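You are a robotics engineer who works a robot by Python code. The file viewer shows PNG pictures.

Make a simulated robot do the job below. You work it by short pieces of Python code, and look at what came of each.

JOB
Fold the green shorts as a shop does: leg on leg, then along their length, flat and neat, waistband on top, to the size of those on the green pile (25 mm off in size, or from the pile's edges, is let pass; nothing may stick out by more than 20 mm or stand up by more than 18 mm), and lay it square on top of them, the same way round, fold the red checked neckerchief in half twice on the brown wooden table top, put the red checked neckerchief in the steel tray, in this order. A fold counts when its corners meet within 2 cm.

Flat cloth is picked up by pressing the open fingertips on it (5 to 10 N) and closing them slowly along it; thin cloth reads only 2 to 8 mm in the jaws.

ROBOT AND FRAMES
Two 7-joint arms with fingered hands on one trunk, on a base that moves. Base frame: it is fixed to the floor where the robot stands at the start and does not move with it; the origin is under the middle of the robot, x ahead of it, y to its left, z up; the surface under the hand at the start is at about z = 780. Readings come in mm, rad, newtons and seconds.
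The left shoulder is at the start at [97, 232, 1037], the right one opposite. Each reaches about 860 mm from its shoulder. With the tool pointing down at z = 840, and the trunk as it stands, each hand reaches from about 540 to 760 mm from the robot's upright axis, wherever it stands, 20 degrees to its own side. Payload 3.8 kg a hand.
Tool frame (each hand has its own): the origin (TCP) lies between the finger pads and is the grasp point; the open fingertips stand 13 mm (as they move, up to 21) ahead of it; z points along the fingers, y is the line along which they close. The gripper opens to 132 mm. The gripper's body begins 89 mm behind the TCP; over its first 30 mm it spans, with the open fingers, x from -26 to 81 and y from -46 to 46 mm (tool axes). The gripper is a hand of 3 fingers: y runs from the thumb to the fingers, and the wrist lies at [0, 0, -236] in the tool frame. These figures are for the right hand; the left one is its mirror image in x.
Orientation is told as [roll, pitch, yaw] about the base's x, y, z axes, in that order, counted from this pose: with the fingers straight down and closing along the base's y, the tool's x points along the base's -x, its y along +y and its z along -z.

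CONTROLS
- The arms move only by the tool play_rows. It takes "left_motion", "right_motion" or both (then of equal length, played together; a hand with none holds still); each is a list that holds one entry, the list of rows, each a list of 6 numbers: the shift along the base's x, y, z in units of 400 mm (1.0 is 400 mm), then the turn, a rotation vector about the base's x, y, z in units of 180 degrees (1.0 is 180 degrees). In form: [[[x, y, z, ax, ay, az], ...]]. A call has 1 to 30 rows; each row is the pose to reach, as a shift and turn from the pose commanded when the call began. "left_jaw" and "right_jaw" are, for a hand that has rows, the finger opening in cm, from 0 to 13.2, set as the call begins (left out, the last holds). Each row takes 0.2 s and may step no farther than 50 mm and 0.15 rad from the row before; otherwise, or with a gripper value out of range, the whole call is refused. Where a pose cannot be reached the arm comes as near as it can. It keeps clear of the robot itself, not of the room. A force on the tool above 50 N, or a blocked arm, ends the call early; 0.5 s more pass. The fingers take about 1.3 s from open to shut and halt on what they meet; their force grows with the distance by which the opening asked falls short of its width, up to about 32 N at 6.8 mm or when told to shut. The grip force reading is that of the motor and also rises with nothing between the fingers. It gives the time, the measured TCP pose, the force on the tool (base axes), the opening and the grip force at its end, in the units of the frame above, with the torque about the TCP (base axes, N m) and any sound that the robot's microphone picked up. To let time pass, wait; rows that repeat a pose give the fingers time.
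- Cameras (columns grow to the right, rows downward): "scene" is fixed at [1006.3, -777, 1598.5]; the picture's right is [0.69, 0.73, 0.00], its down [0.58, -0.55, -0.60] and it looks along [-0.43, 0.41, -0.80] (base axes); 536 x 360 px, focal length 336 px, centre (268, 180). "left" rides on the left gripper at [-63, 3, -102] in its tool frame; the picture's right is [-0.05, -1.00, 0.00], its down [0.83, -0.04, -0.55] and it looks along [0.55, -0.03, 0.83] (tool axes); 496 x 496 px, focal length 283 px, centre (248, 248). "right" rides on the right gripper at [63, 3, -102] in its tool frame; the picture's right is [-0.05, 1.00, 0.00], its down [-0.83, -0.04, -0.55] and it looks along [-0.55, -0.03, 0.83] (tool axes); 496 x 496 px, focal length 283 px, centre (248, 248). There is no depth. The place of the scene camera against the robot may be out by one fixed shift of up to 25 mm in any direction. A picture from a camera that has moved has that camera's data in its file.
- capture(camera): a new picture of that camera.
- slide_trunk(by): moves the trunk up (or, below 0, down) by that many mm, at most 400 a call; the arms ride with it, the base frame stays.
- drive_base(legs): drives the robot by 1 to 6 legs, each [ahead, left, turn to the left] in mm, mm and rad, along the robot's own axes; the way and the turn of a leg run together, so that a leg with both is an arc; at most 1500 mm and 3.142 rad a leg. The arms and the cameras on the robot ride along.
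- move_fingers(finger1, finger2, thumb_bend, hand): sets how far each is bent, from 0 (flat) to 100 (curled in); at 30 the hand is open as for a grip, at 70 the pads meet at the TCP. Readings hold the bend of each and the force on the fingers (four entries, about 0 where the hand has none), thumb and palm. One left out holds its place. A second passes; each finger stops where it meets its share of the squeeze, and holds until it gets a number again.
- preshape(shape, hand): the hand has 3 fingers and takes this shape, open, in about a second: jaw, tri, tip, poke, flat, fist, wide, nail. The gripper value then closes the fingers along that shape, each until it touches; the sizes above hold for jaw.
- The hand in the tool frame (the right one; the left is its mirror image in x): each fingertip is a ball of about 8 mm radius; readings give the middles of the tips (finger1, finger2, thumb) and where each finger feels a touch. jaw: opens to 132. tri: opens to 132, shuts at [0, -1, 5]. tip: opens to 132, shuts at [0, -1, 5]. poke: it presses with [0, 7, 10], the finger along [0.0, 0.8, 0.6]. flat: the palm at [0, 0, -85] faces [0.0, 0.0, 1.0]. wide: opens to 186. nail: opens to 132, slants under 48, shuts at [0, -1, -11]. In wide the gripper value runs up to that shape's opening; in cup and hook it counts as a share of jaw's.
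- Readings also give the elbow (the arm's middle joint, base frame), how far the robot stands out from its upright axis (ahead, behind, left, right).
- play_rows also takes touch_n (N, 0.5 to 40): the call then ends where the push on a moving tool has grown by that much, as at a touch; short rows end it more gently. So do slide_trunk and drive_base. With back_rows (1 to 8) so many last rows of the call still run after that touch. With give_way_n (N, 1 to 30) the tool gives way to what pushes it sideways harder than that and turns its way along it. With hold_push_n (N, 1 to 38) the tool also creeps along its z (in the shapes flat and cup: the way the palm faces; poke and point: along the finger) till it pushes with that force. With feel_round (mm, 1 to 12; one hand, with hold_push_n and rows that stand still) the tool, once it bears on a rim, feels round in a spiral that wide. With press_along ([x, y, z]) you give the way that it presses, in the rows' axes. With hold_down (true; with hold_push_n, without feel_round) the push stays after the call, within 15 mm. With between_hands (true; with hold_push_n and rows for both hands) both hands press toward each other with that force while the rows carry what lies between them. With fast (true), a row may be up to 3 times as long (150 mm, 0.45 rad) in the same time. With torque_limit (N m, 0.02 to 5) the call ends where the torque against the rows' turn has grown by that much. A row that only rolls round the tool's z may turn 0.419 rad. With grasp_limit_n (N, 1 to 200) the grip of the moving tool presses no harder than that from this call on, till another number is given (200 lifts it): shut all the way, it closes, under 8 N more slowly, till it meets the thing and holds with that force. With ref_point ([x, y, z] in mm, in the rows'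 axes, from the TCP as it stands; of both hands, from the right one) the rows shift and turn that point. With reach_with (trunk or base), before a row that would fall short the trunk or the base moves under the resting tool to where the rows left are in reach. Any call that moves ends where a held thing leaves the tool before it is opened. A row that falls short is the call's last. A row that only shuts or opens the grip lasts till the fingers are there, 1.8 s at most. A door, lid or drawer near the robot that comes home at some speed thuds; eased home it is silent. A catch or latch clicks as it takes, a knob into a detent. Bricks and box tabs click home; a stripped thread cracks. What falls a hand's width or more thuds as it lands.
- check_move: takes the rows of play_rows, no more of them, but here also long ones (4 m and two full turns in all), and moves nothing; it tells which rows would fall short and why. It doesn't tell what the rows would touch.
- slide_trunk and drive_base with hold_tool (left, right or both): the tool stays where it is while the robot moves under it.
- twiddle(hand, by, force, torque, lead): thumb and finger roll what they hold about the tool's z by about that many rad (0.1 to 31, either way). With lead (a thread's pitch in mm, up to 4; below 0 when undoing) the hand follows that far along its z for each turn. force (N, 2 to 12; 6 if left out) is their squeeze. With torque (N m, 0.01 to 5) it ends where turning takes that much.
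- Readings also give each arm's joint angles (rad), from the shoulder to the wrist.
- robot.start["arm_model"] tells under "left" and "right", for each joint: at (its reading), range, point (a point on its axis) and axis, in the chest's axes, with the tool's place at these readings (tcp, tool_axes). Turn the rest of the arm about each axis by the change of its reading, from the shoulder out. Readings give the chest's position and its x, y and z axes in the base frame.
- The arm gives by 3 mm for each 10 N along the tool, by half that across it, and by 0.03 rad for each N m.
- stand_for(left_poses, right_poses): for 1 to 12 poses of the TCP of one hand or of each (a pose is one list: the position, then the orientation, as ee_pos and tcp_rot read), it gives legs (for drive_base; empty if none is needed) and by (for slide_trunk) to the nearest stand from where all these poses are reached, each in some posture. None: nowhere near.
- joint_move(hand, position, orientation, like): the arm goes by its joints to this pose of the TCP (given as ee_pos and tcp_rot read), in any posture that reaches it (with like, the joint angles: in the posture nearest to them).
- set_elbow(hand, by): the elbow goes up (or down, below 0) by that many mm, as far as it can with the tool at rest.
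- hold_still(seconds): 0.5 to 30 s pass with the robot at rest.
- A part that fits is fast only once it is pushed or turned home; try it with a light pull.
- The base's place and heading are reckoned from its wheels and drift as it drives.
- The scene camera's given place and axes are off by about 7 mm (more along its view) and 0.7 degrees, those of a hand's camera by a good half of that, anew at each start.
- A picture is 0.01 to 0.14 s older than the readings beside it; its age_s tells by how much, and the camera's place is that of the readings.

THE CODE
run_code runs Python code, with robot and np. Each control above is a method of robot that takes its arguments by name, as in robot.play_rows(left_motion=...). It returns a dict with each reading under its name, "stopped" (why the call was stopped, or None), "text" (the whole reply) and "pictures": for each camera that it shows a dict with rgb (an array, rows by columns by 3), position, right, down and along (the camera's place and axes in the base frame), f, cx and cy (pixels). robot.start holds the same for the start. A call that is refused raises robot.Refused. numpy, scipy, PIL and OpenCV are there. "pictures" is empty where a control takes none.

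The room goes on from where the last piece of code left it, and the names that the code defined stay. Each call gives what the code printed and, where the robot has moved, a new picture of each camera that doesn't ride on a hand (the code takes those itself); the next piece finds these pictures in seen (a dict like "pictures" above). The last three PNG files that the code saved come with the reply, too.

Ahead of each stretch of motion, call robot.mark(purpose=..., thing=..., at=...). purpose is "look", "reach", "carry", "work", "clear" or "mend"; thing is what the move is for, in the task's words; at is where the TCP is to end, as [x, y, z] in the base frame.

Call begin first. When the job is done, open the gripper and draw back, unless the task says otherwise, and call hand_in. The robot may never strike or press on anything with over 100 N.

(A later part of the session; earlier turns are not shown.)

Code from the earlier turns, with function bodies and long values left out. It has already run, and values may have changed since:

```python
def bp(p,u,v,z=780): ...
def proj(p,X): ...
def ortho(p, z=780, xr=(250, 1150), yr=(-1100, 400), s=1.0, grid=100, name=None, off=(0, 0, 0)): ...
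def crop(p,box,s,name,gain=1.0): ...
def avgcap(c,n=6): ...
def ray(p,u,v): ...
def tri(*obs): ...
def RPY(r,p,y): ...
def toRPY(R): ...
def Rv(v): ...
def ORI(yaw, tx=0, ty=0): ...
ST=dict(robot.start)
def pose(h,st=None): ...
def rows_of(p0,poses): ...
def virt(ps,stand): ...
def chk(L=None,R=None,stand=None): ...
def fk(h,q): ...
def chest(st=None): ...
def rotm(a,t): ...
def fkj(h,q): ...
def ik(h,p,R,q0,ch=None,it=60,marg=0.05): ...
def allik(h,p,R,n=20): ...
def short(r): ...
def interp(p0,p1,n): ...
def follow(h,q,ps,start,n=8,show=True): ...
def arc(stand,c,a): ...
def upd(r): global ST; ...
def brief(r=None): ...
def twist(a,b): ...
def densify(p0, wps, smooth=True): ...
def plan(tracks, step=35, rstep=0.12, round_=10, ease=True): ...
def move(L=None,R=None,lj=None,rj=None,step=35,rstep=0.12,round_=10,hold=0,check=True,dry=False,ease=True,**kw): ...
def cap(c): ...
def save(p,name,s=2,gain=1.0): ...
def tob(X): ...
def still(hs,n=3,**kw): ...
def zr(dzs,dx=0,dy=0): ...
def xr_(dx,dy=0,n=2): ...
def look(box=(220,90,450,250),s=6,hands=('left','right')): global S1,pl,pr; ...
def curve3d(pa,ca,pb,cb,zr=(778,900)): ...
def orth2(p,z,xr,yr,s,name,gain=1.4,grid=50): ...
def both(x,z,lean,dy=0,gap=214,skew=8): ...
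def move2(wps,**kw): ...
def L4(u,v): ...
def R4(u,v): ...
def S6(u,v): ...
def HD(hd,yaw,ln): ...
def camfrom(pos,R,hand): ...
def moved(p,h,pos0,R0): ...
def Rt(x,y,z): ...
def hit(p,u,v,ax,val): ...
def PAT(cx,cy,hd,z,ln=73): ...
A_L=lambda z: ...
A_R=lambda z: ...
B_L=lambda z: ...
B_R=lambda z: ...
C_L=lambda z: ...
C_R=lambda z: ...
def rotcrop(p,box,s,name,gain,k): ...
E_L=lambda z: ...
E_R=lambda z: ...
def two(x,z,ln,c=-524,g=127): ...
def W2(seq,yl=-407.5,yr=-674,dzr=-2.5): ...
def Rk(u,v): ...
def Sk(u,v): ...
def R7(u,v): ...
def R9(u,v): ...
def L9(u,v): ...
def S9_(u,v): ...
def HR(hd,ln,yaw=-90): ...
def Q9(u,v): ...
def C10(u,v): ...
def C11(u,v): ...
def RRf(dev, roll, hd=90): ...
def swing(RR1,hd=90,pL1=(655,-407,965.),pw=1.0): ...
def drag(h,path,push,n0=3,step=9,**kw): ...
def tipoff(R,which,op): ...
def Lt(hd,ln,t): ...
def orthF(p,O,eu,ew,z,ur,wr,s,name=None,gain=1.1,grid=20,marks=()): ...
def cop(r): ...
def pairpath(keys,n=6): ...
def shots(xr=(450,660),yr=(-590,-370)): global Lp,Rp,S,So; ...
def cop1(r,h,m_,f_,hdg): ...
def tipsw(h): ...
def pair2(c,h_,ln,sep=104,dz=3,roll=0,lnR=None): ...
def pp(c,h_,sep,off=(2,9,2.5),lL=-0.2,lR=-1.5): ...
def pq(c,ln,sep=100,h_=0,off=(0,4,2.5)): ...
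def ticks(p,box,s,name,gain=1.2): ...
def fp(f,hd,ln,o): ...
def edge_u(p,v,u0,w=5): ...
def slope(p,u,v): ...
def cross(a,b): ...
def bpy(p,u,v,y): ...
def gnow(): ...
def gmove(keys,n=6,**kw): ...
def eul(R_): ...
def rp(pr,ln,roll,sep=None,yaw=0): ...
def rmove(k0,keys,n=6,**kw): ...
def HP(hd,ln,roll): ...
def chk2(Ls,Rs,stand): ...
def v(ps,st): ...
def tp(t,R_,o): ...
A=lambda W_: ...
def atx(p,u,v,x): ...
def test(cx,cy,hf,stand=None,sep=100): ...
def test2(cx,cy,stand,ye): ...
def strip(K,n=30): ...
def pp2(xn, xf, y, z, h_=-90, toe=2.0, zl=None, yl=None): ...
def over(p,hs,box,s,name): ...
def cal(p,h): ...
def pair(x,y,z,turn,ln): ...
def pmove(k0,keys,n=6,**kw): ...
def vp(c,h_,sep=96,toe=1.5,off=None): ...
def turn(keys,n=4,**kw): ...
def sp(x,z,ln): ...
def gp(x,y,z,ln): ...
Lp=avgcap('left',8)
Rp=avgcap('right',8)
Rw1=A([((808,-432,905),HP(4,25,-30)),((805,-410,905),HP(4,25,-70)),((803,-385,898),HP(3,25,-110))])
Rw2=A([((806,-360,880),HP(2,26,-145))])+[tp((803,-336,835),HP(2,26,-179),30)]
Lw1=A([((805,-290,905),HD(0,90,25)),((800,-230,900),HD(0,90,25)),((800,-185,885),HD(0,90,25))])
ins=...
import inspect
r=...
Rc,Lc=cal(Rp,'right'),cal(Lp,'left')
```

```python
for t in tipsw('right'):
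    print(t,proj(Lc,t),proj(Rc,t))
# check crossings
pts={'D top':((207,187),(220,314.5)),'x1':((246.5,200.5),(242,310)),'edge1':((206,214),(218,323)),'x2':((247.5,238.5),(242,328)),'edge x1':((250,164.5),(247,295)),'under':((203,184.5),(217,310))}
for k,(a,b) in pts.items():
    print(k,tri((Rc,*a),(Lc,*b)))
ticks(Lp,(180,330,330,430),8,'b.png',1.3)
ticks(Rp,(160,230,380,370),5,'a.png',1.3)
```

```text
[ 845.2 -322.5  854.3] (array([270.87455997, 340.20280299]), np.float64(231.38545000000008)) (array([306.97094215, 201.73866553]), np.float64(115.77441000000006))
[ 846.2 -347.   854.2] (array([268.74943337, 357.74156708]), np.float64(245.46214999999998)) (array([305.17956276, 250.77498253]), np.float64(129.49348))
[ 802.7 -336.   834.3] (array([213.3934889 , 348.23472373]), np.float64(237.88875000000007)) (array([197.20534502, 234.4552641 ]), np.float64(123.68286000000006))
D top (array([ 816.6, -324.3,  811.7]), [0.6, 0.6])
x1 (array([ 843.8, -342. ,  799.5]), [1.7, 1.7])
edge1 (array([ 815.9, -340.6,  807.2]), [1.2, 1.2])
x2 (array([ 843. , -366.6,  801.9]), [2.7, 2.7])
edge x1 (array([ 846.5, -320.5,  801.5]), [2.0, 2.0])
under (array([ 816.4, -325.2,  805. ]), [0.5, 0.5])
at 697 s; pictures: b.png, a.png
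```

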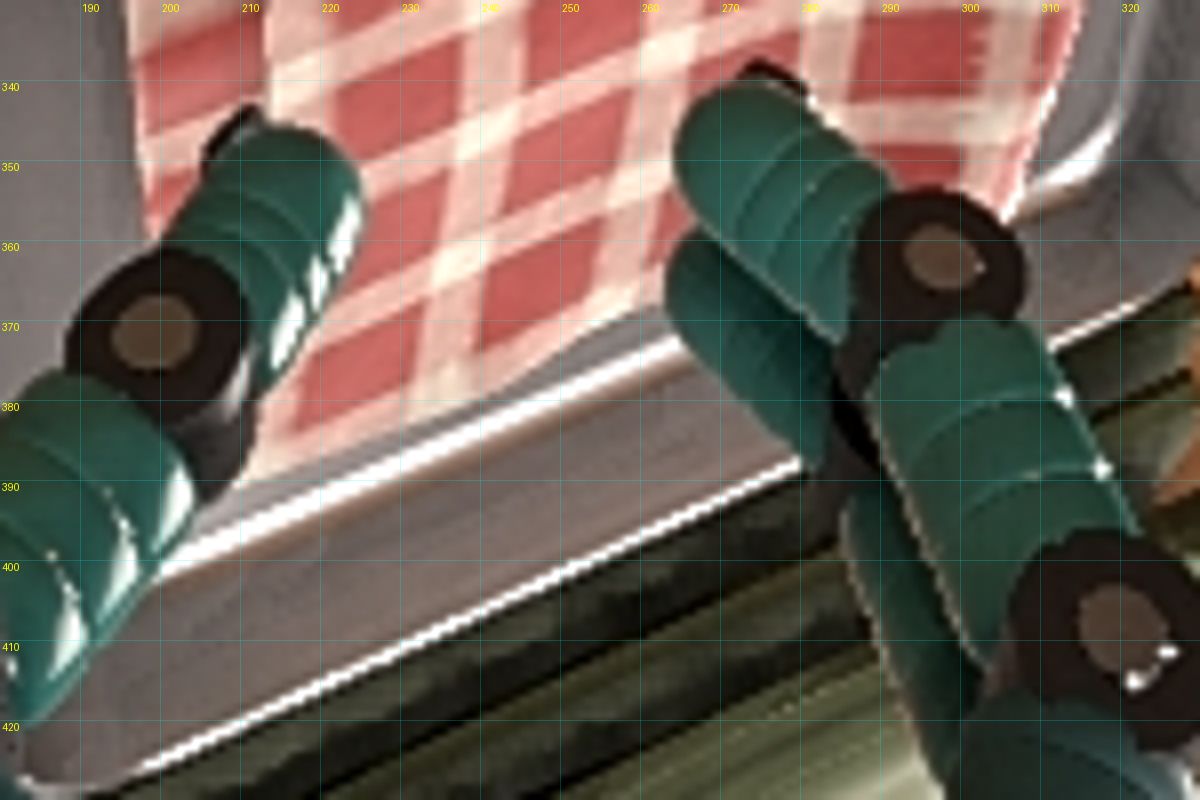

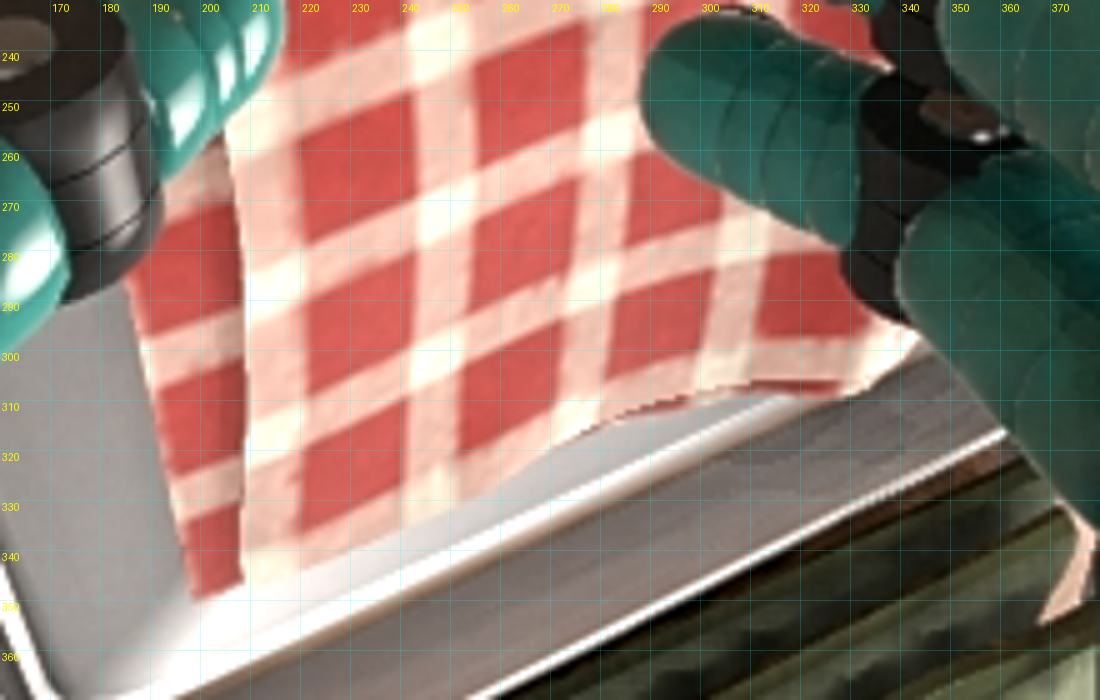

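```python
for k,(a,b) in pts.items():
    print(k,tri((Rc,*a),(Lc,b[0]-2.5,b[1]-8.3)))
print('lowerD',bp(Rc,166,178.7,781))
for z in (779,781,783,785): print(z,bp(Rc,166,178.7,z),bp(Rc,198.5,350,z+7))
for a,b in [((175,241),(196,331)),((188.5,303),(198,357))]:
    pass
# lower half edge stripe crossings
print(tri((Rc,190,302),(Lc,199-2.5,369-8.3)))
print(ins)
```

```text
D top (array([ 820.4, -330.3,  796.4]), [0.3, 0.3])
x1 (array([ 850.9, -350.9,  780.7]), [0.8, 0.8])
edge1 (array([ 820.2, -349.3,  789.6]), [1.0, 1.0])
x2 (array([ 851.6, -381. ,  779.9]), [2.0, 2.0])
edge x1 (array([ 852.8, -325.9,  785.4]), [1.1, 1.1])
under (array([ 820.2, -331.2,  789. ]), [0.2, 0.2])
lowerD [ 801.52368309 -326.73556456  781.        ]
779 [ 801.78344328 -327.38777517  779.        ] [ 797.97524134 -468.73690332  786.        ]
781 [ 801.52368309 -326.73556456  781.        ] [ 797.75262454 -466.24443819  788.        ]
783 [ 801.2639229  -326.08335395  783.        ] [ 797.53000774 -463.75197306  790.        ]
785 [ 801.00416272 -325.43114334  785.        ] [ 797.30739094 -461.25950793  792.        ]
(array([ 798.6, -411.2,  791.3]), [0.2, 0.2])
[(array([ 825.56763716, -335.73579612,  820.45813861]), array([[-0.01935345,  0.89093721,  0.45371394],
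       [ 0.99978131,  0.01364917,  0.01584404],
       [ 0.00792323,  0.45392135, -0.89100652]])), (array([ 836.51207261, -335.77265725,  808.78770037]), array([[-0.01994366,  0.85712375,  0.51472433],
       [ 0.9997607 ,  0.01246838,  0.01797457],
       [ 0.00898865,  0.51495963, -0.8571673 ]])), (array([ 852.82741094, -342.90132847,  812.29088253]), array([[-0.02213807,  0.73140594,  0.68158291],
       [ 0.99968407,  0.00807821,  0.0238014 ],
       [ 0.01190251,  0.68189449, -0.7313537 ]])), (array([ 839.36639031, -342.81266535,  814.04034605]), array([[-0.02060672,  0.81913743,  0.57322703],
       [ 0.99973754,  0.01114187,  0.02001753],
       [ 0.01001029,  0.57348908, -0.81915204]]))]
at 697 s; pictures: none, as the robot has not moved
```

```python
robot.mark(purpose='mend',thing='red checked neckerchief',at=[828,-331,802])
w=[tp(np.array([805,-332,812.]),HP(2,24,-179),30),tp(np.array([807.5,-332,796.]),HP(2,22,-179),30)]
r=move(R=w,step=12)
print(tipsw('right'))
w=[tp(np.array([808,-332,786.]),HP(2,22,-179),30)]
r=move(R=w,step=0.8,touch_n=1.2)
print(tipsw('right'))
shots((780,880),(-420,-300))
Rc,Lc=cal(Rp,'right'),cal(Lp,'left')
ticks(Rp,(130,150,330,310),5,'a.png',1.3)
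ticks(Lp,(170,260,310,380),8,'b.png',1.5)
```

```text
stopped: None | t 698.8 []
left [800.5, -185.1, 884.9] [-24.8   0.1  89.9] F [1.4, -1.1, -0.1] open 32.6 gf 0.1 ff [0.0, 0.0, 0.1, 0.0, 0.0, 0.0] q [ 2.38  1.13 -1.82  1.42 -1.48  1.06  0.77]
right [828.5, -331.5, 809.5] [ 22.4   0.6 -89. ] F [-0.1, -1.7, 0.5] open 30.1 gf 0.1 ff [0.0, 0.0, 0.0, 0.1, 0.0, 0.0] q [ 2.24  0.17 -1.66  0.46 -1.5   1.19 -2.32]
base [107.3, -427.0, 0.033] chest [157.3, -425.4, 1025.7]
[[ 851.3 -318.3  814.1]
 [ 852.3 -342.8  813.9]
 [ 807.7 -331.7  796.6]]
stopped: stopped in row 11 (right hand): the force on the tool changed by as much as was asked; the commanded pose now lies on the row's line, as far along as the tool got | t 701.5 []
left [800.4, -185.0, 884.8] [-24.8   0.1  89.9] F [1.2, -1.3, -0.1] open 32.6 gf 0.2 ff [0.1, 0.1, 0.0, 0.1, 0.1, 0.1] q [ 2.38  1.13 -1.82  1.42 -1.48  1.06  0.77]
right [828.6, -331.9, 803.0] [ 22.    0.3 -88.9] F [0.0, 0.0, 0.5] open 30.6 gf 0.0 ff [0.1, 0.0, 0.0, 0.0, 0.1, 0.0] q [ 2.22  0.15 -1.66  0.42 -1.5   1.2  -2.34]
base [107.3, -427.0, 0.033] chest [157.3, -425.3, 1025.7]
[[ 851.4 -318.7  807.3]
 [ 852.4 -343.2  807.3]
 [ 807.7 -332.2  790.2]]
at 702 s; pictures: scene, s.png, a.png, b.png
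```

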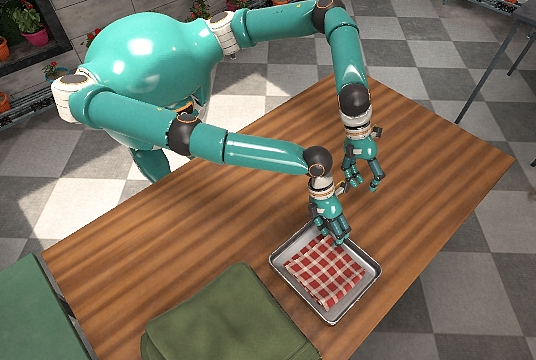

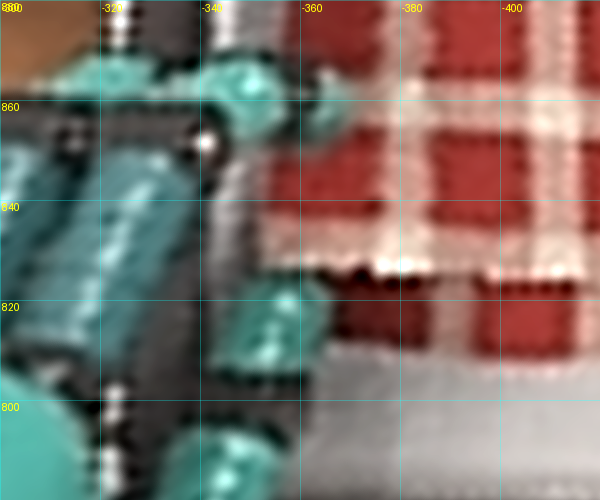

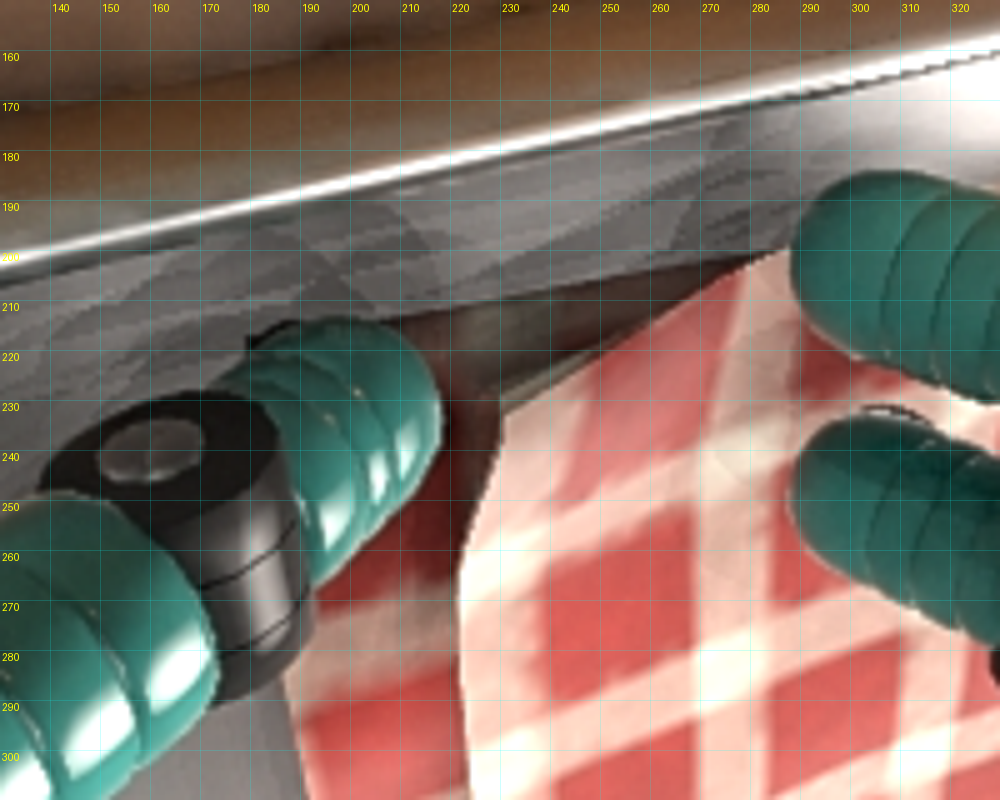

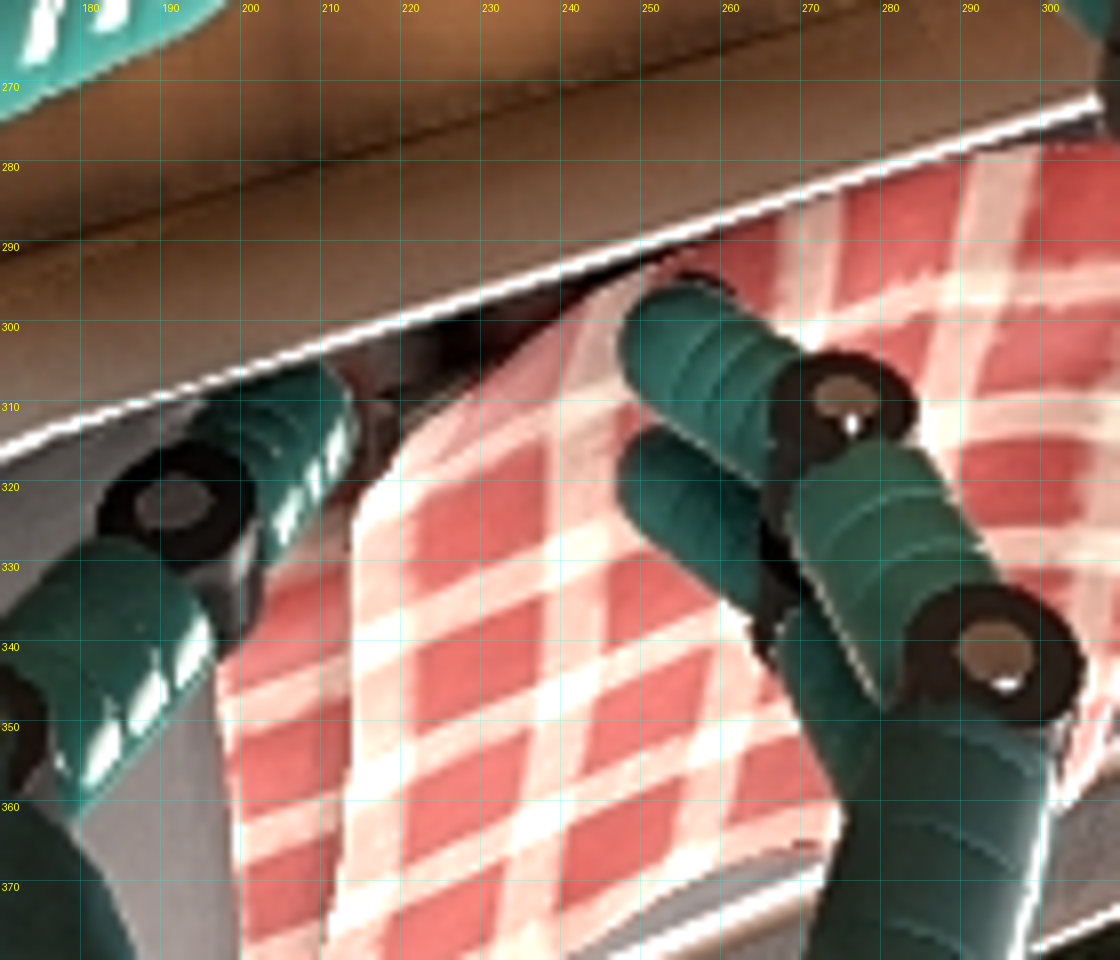

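```python
th=tipsw('right')
for t in th: print(t,proj(Lc,t),proj(Rc,t))
for off in [(2.5,8.3),(1.5,7),(2,9.5)]:
  print(off)
  for k,(a,b) in {'D top':((230.5,233),(220,314.5)),'x1':((278,240),(242,310)),'edge1':((223,265),(215,324)),'x2':((275.5,283),(242,328))}.items():
    print(k,tri((Rc,*a),(Lc,b[0]-off[0],b[1]-off[1])))
print(pose('right'),ST.keys())
```

```text
[ 851.4 -318.7  807.3] (array([252.3861101 , 296.51734124]), np.float64(266.58505)) (array([307.18722574, 202.00580727]), np.float64(115.91252000000003))
[ 852.4 -343.2  807.3] (array([251.4971356 , 314.11951407]), np.float64(280.58760000000007)) (array([305.50772466, 251.03958058]), np.float64(129.57492000000002))
[ 807.7 -332.2  790.2] (array([202.50832823, 306.98515254]), np.float64(270.48301)) (array([197.57980017, 234.61084487]), np.float64(123.79111999999998))
(2.5, 8.3)
D top (array([ 821.5, -332.8,  794.1]), [0.0, 0.0])
x1 (array([ 852.7, -353.4,  778.7]), [0.1, 0.1])
edge1 (array([ 819.4, -356.4,  783.8]), [0.6, 0.6])
x2 (array([ 855.7, -389.9,  772.9]), [1.5, 1.5])
(1.5, 7)
D top (array([ 820.7, -330.3,  798.2]), [0.3, 0.3])
x1 (array([ 851.1, -350.4,  783.2]), [0.7, 0.7])
edge1 (array([ 818.3, -352.2,  789.4]), [0.8, 0.8])
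x2 (array([ 852.7, -383.1,  780.2]), [2.0, 2.0])
(2, 9.5)
D top (array([ 822.6, -334.3,  791.5]), [0.4, 0.4])
x1 (array([ 855. , -356.2,  774.7]), [0.4, 0.4])
edge1 (array([ 820.5, -358.5,  780.9]), [1.1, 1.1])
x2 (array([ 858.9, -395.5,  767.1]), [1.8, 1.8])
(array([ 828.6, -331.9,  803. ]), array([[-0.01879488,  0.92705199,  0.37446142],
       [ 0.99980536,  0.01517905,  0.01260332],
       [ 0.00599996,  0.37462541, -0.92715684]])) dict_keys(['stopped', 'text', 't', 'left_ee_pos', 'left_tcp_rot', 'left_wrist_force', 'left_moment', 'left_opening', 'left_finger_force', 'left_shape', 'left_bend', 'left_finger forces', 'left_fingertips', 'left_joint angles', 'left_elbow', 'right_ee_pos', 'right_tcp_rot', 'right_wrist_force', 'right_moment', 'right_opening', 'right_finger_force', 'right_shape', 'right_bend', 'right_finger forces', 'right_fingertips', 'right_joint angles', 'right_elbow', 'trunk travel left (down, up)', 'robot x, y, heading', 'stands out', 'chest position', 'chest axes', 'pictures', 'arm_model', 'cut short', "left joints allow a turn about the tool's z of", "right joints allow a turn about the tool's z of", 'left_mean force', 'right_mean force', 'stops so far', 'stopped in leg 1', 'left_touch', 'right_touch', 'right_still pressing with', 'left_still pressing with', 'stopped in row 4 (left hand)', 'stopped in row 3 (right hand)', 'stopped in row 1 (right hand)', 'stopped in row 8 (right hand)', 'stopped in row 6 (right hand)', 'taken', 'stopped in row 11 (right hand)'])
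at 702 s; pictures: none, as the robot has not moved
```

```python
k=tri((Rc,160,240),(Lc,191.5-1.5,323-7));print(k)
p,Rm=pose('right')
print('knuckle tool',Rm.T@(k[0]-p),'thumb tool',Rm.T@(th[2]-p))
k2=tri((Rc,362,199),(Lc,275.5-1.5,309.5-7));print(k2,Rm.T@(k2[0]-p))
ticks(Lp,(140,280,260,420),7,'b.png',1.5)
ticks(Rp,(0,180,240,400),4,'a.png',1.3)
```

```text
(array([ 791.9, -322.8,  804.6]), [0.2, 0.2])
knuckle tool [  9.79760085 -33.28527821 -15.11149469] thumb tool [ 1.60718812e-02 -2.41751456e+01  4.03758296e+00]
(array([ 862.4, -312.3,  826.4]), [0.5, 0.5]) [19.10131716 40.39810129 -8.79164914]
at 702 s; pictures: b.png, a.png
```

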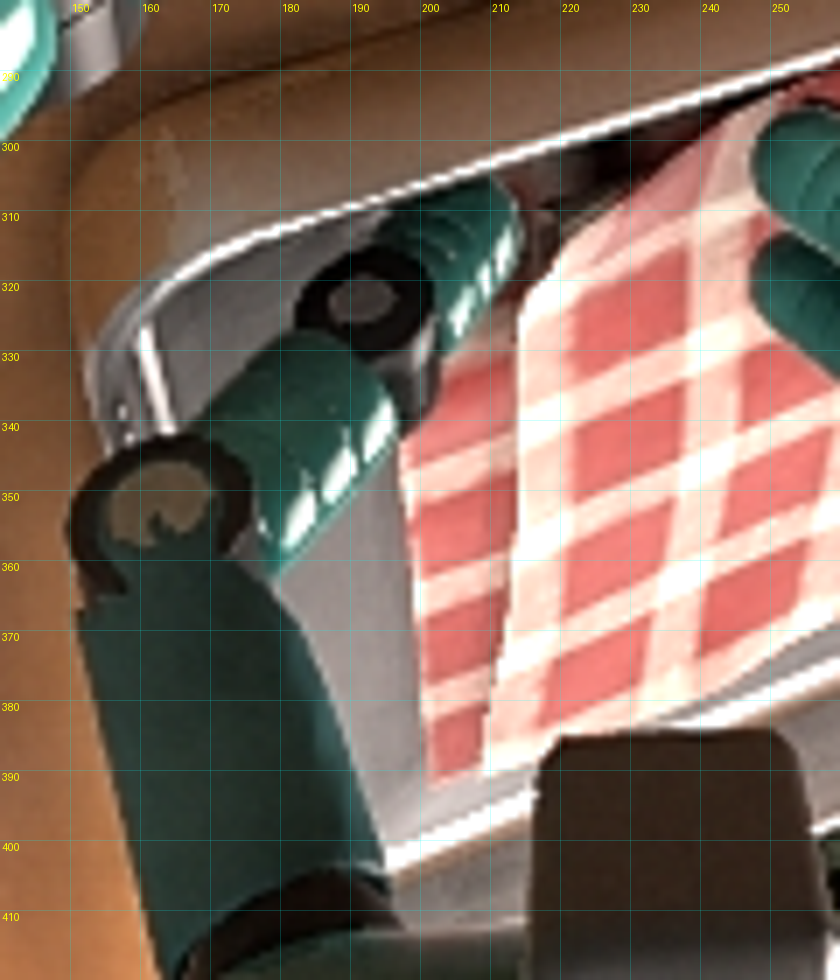

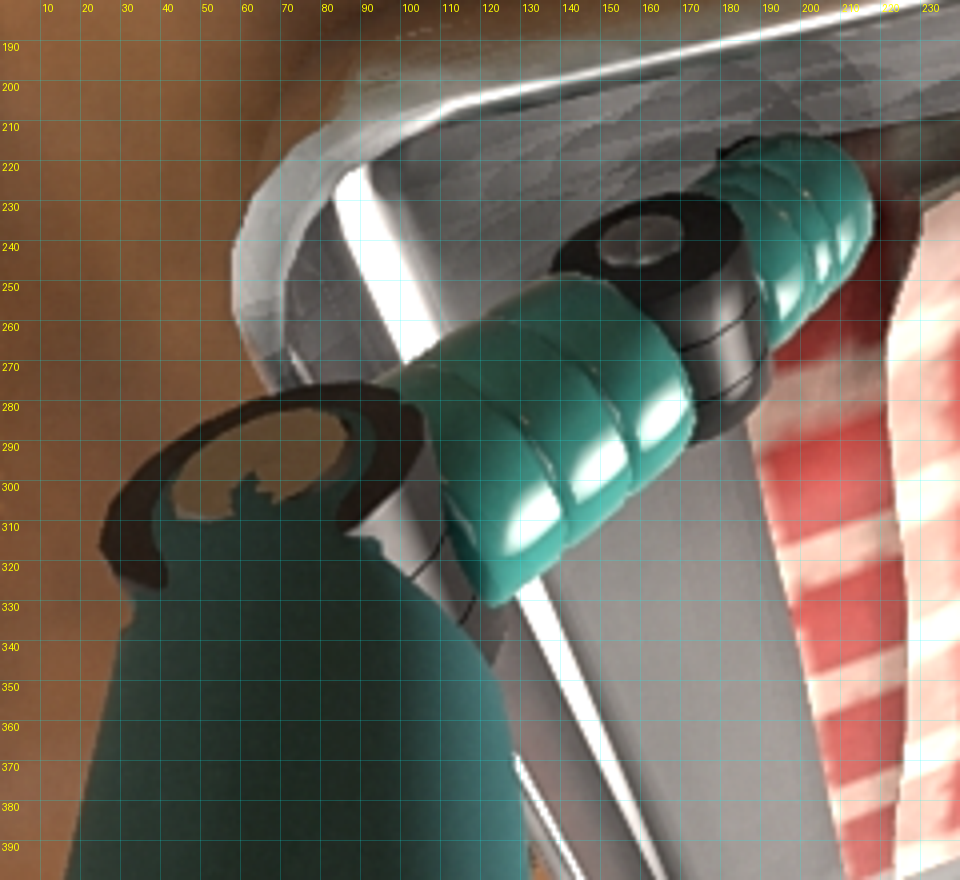

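```python
robot.mark(purpose='mend',thing='red checked neckerchief',at=[848,-337,809])
w=[tp(np.array([812,-330.5,791.3]),HP(2,23,-179),30),tp(np.array([822,-331,791.3]),HP(2,28,-179),30),tp(np.array([832,-336,791.5]),HP(2,36,-179),30)]
r=move(R=w,step=3)
print(tipsw('right'))
shots((780,980),(-520,-320))
Rc,Lc=cal(Rp,'right'),cal(Lp,'left')
ticks(Rp,(110,150,350,380),4,'a.png',1.3)
ticks(Lp,(170,260,330,400),7,'b.png',1.5)
```

```text
stopped: None | t 703.8 []
left [800.5, -184.9, 884.8] [-24.8   0.1  89.9] F [1.1, -1.2, 0.0] open 32.6 gf 0.1 ff [0.0, 0.1, 0.1, 0.0, 0.0, 0.0] q [ 2.38  1.13 -1.82  1.42 -1.48  1.06  0.77]
right [849.2, -335.1, 808.8] [ 35.7   0.7 -88.8] F [0.0, -0.3, -0.2] open 30.8 gf 0.1 ff [0.1, 0.0, 0.0, 0.0, 0.0, 0.0] q [ 2.26  0.3  -1.8   0.82 -1.72  0.99 -1.96]
base [107.3, -427.0, 0.033] chest [157.3, -425.3, 1025.7]
[[ 870.4 -322.   818.6]
 [ 871.3 -346.5  818.5]
 [ 831.9 -335.3  791.4]]
at 704 s; pictures: scene, s.png, a.png, b.png
```

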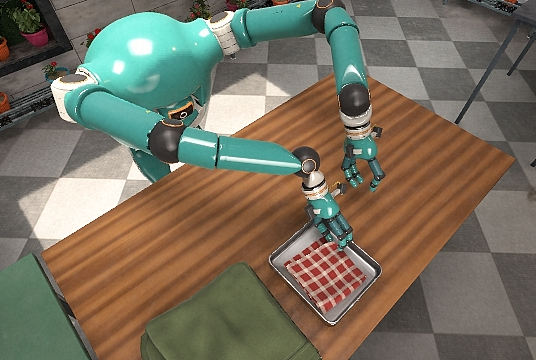

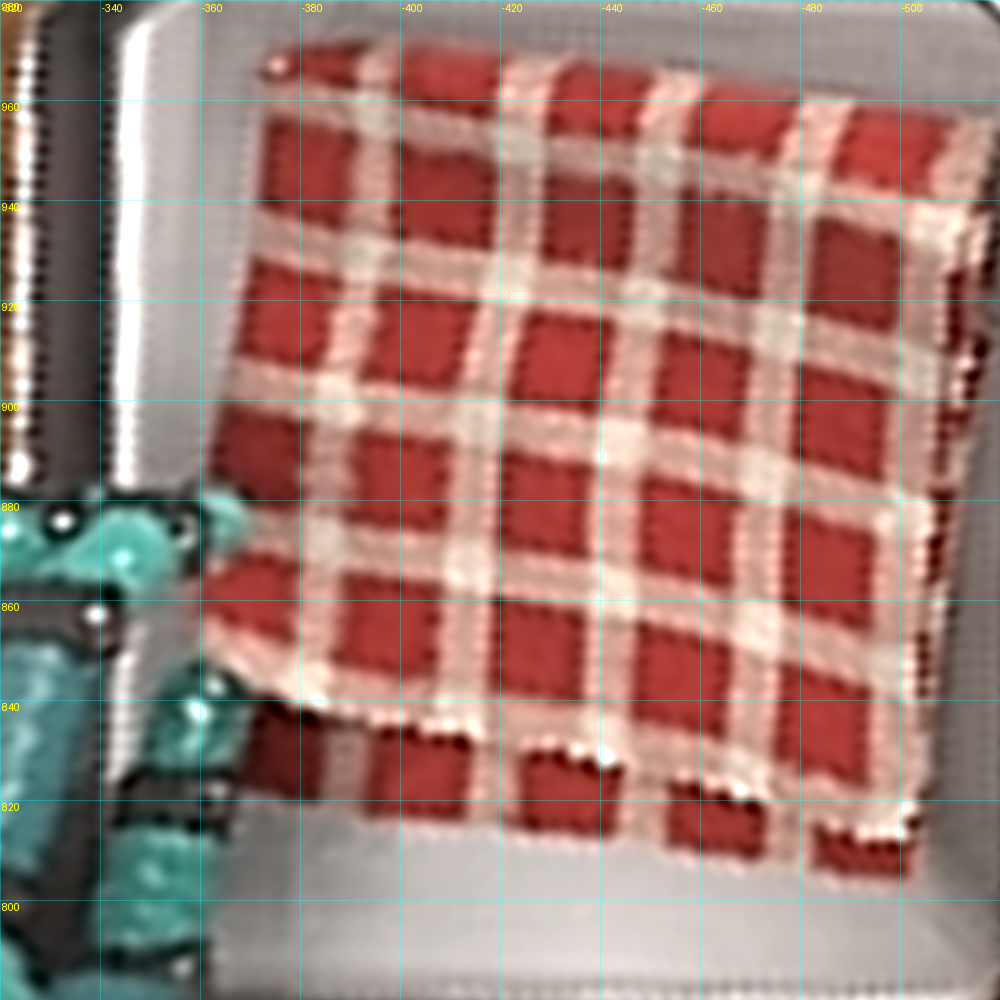

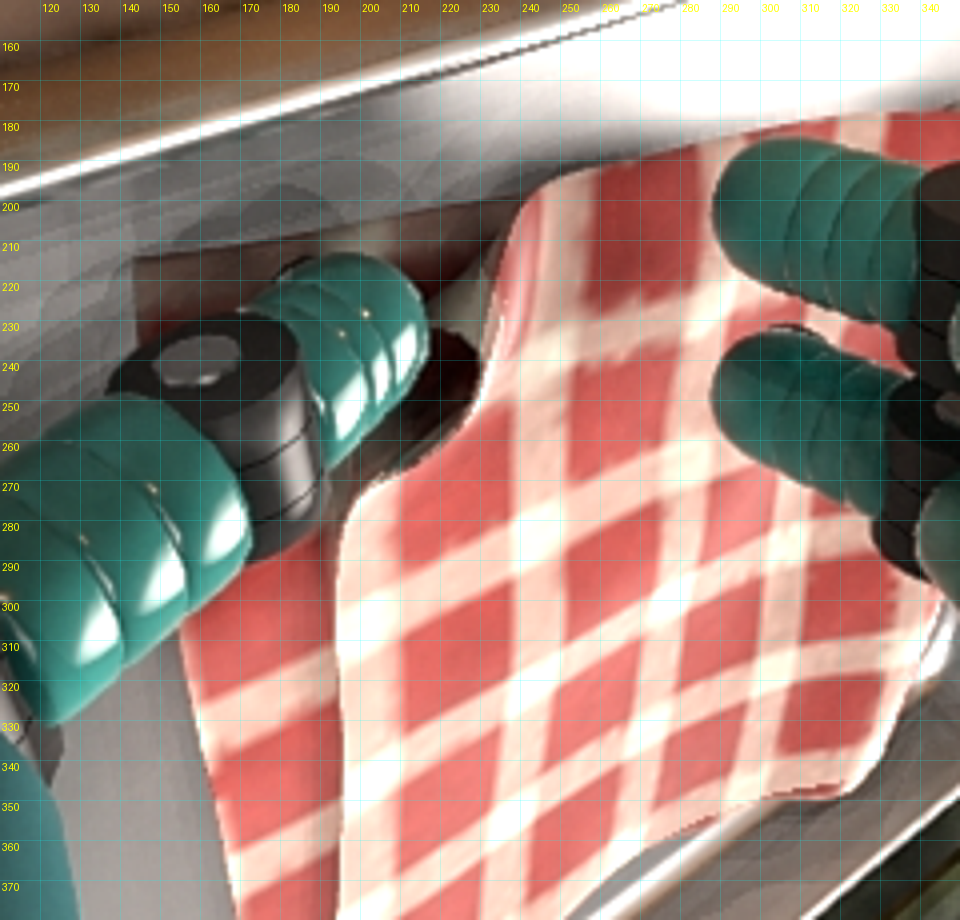

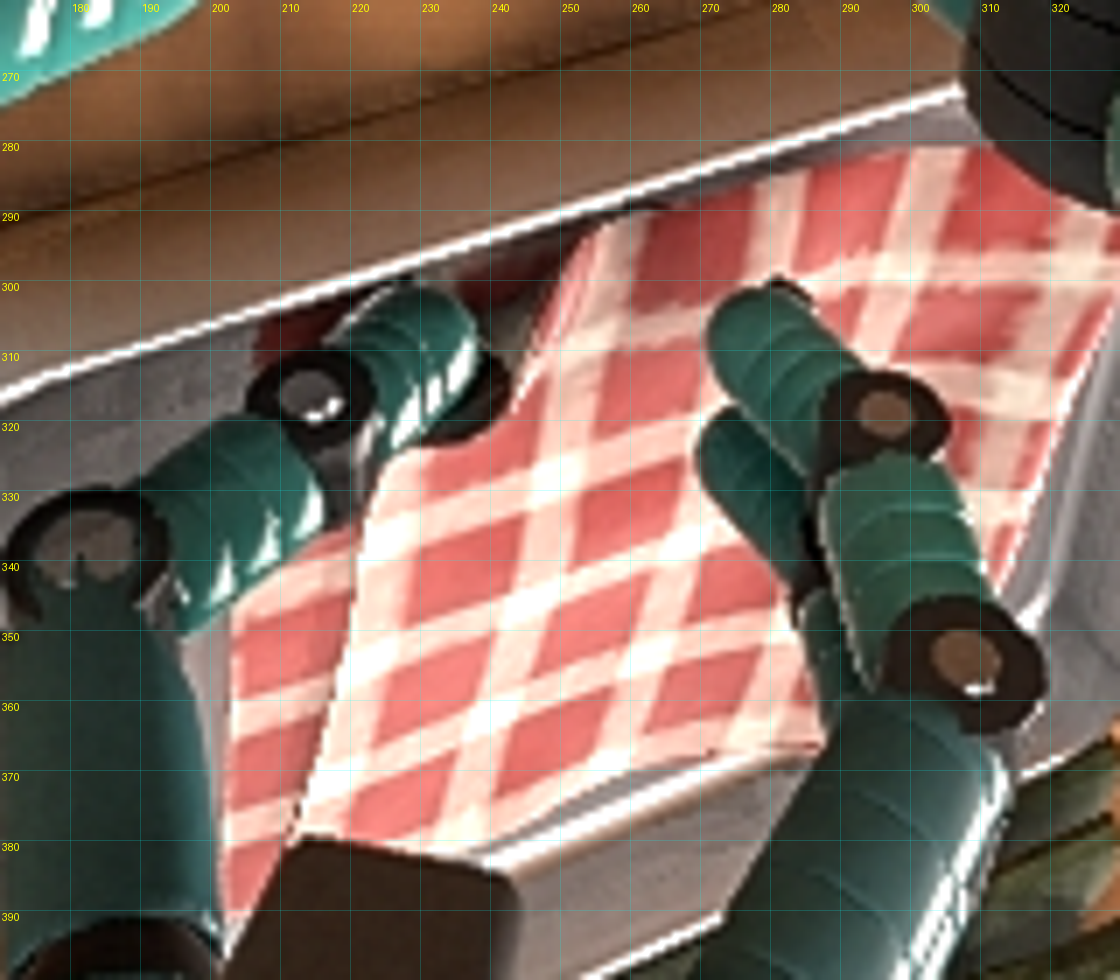

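```python
th=tipsw('right')
for t in th: print(t,proj(Lc,t)[0],proj(Rc,t)[0])
ticks(Rp,(180,180,290,300),9,'a.png',1.2)
ticks(Lp,(210,280,280,345),14,'b.png',1.3)
for k,(a,b) in {'D top':((230,248),(243,319.5)),'edge1':((197,276),(225.5,325.5)),'x1':((246,236),(251,308)),'edge x1':((250,194),(258,291)),'x2':((244,274),(249,327))}.items():
    print(k,tri((Rc,*a),(Lc,b[0]-1.5,b[1]-7)))
print('lowerD',bp(Rc,143,214.5,781))
```

```text
[ 870.4 -322.   818.6] [275.34789554 301.78719652] [307.66133478 201.94604174]
[ 871.3 -346.5  818.5] [273.17679637 319.04993758] [305.6707755  251.13178616]
[ 831.9 -335.3  791.4] [226.29236678 303.28690829] [197.53931664 234.67749534]
D top (array([ 842. , -340.2,  803.5]), [1.1, 1.1])
edge1 (array([ 828.9, -356.2,  791.7]), [0.8, 0.8])
x1 (array([ 861.9, -350.6,  784. ]), [0.3, 0.3])
edge x1 (array([ 868. , -328.9,  782.6]), [1.3, 1.3])
x2 (array([ 854.4, -366.4,  794. ]), [1.6, 1.6])
lowerD [ 814.14500515 -323.79269911  781.        ]
at 704 s; pictures: a.png, b.png
```

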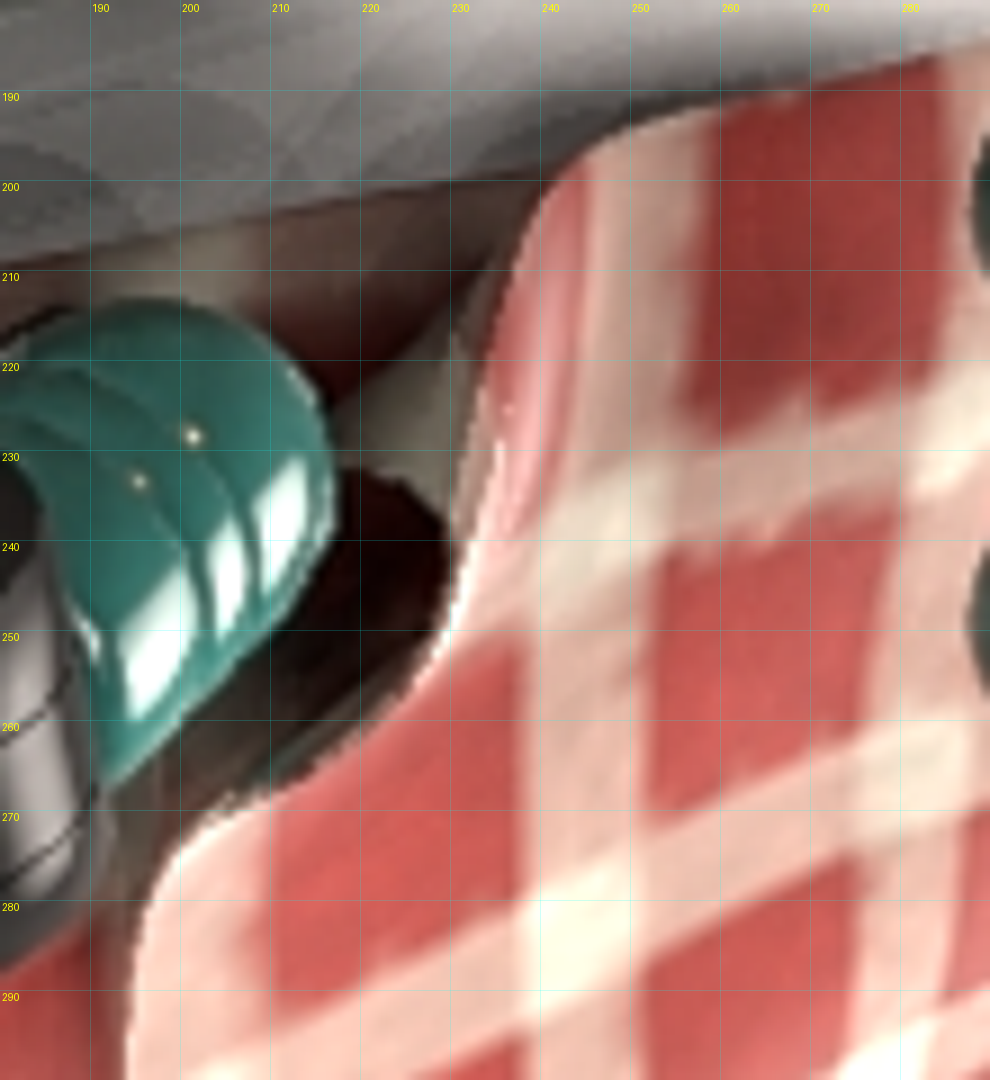

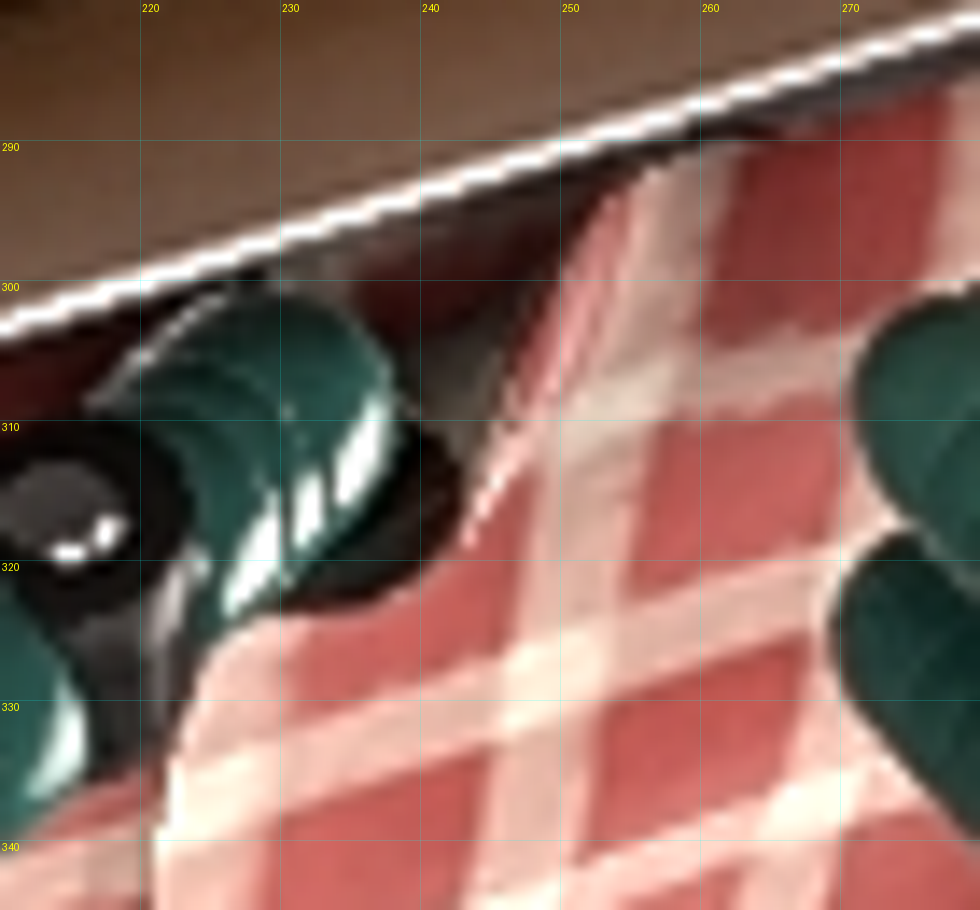

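```python
robot.mark(purpose='mend',thing='red checked neckerchief',at=[843,-344,804])
r=move(R=[tp(np.array([833,-339,792.]),HP(2,39,-179),20)],rj=2.0,step=3)
r=move(R=[tp(np.array([835,-343.5,792.2]),HP(2,42,-179),10)],rj=1.0,step=3)
print(tipsw('right'))
shots((780,980),(-520,-320))
Rc,Lc=cal(Rp,'right'),cal(Lp,'left')
ticks(Rp,(130,160,350,340),5,'a.png',1.3)
ticks(Lp,(180,270,320,390),8,'b.png',1.5)
```

```text
stopped: None | t 705.1 []
left [800.5, -185.1, 884.9] [-24.8   0.1  89.9] F [1.2, -1.3, -0.1] open 32.6 gf 0.0 ff [0.0, 0.0, 0.1, 0.1, 0.1, 0.1] q [ 2.38  1.13 -1.82  1.42 -1.48  1.06  0.77]
right [845.3, -339.0, 807.6] [ 39.3   0.6 -88.7] F [0.3, -0.5, -0.1] open 20.0 gf 0.1 ff [0.0, 0.0, 0.1, 0.1, 0.1, 0.1] q [ 2.28  0.35 -1.85  0.96 -1.82  0.96 -1.81]
base [107.3, -427.0, 0.033] chest [157.3, -425.4, 1025.7]
stopped: None | t 706.4 []
left [800.5, -185.0, 884.9] [-24.8   0.1  89.9] F [1.2, -1.3, 0.1] open 32.6 gf 0.1 ff [0.0, 0.0, 0.0, 0.1, 0.0, 0.1] q [ 2.38  1.13 -1.82  1.42 -1.48  1.06  0.77]
right [842.8, -343.6, 804.5] [ 41.6   0.6 -88.7] F [0.5, -0.4, -0.1] open 8.8 gf 0.0 ff [0.0, 0.0, 0.0, 0.0, 0.1, 0.0] q [ 2.29  0.38 -1.88  1.04 -1.89  0.94 -1.71]
base [107.3, -427.0, 0.033] chest [157.3, -425.3, 1025.7]
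[[ 854.4 -331.4  808.4]
 [ 854.9 -355.9  808.3]
 [ 835.5 -343.7  793. ]]
at 707 s; pictures: scene, s.png, a.png, b.png
```

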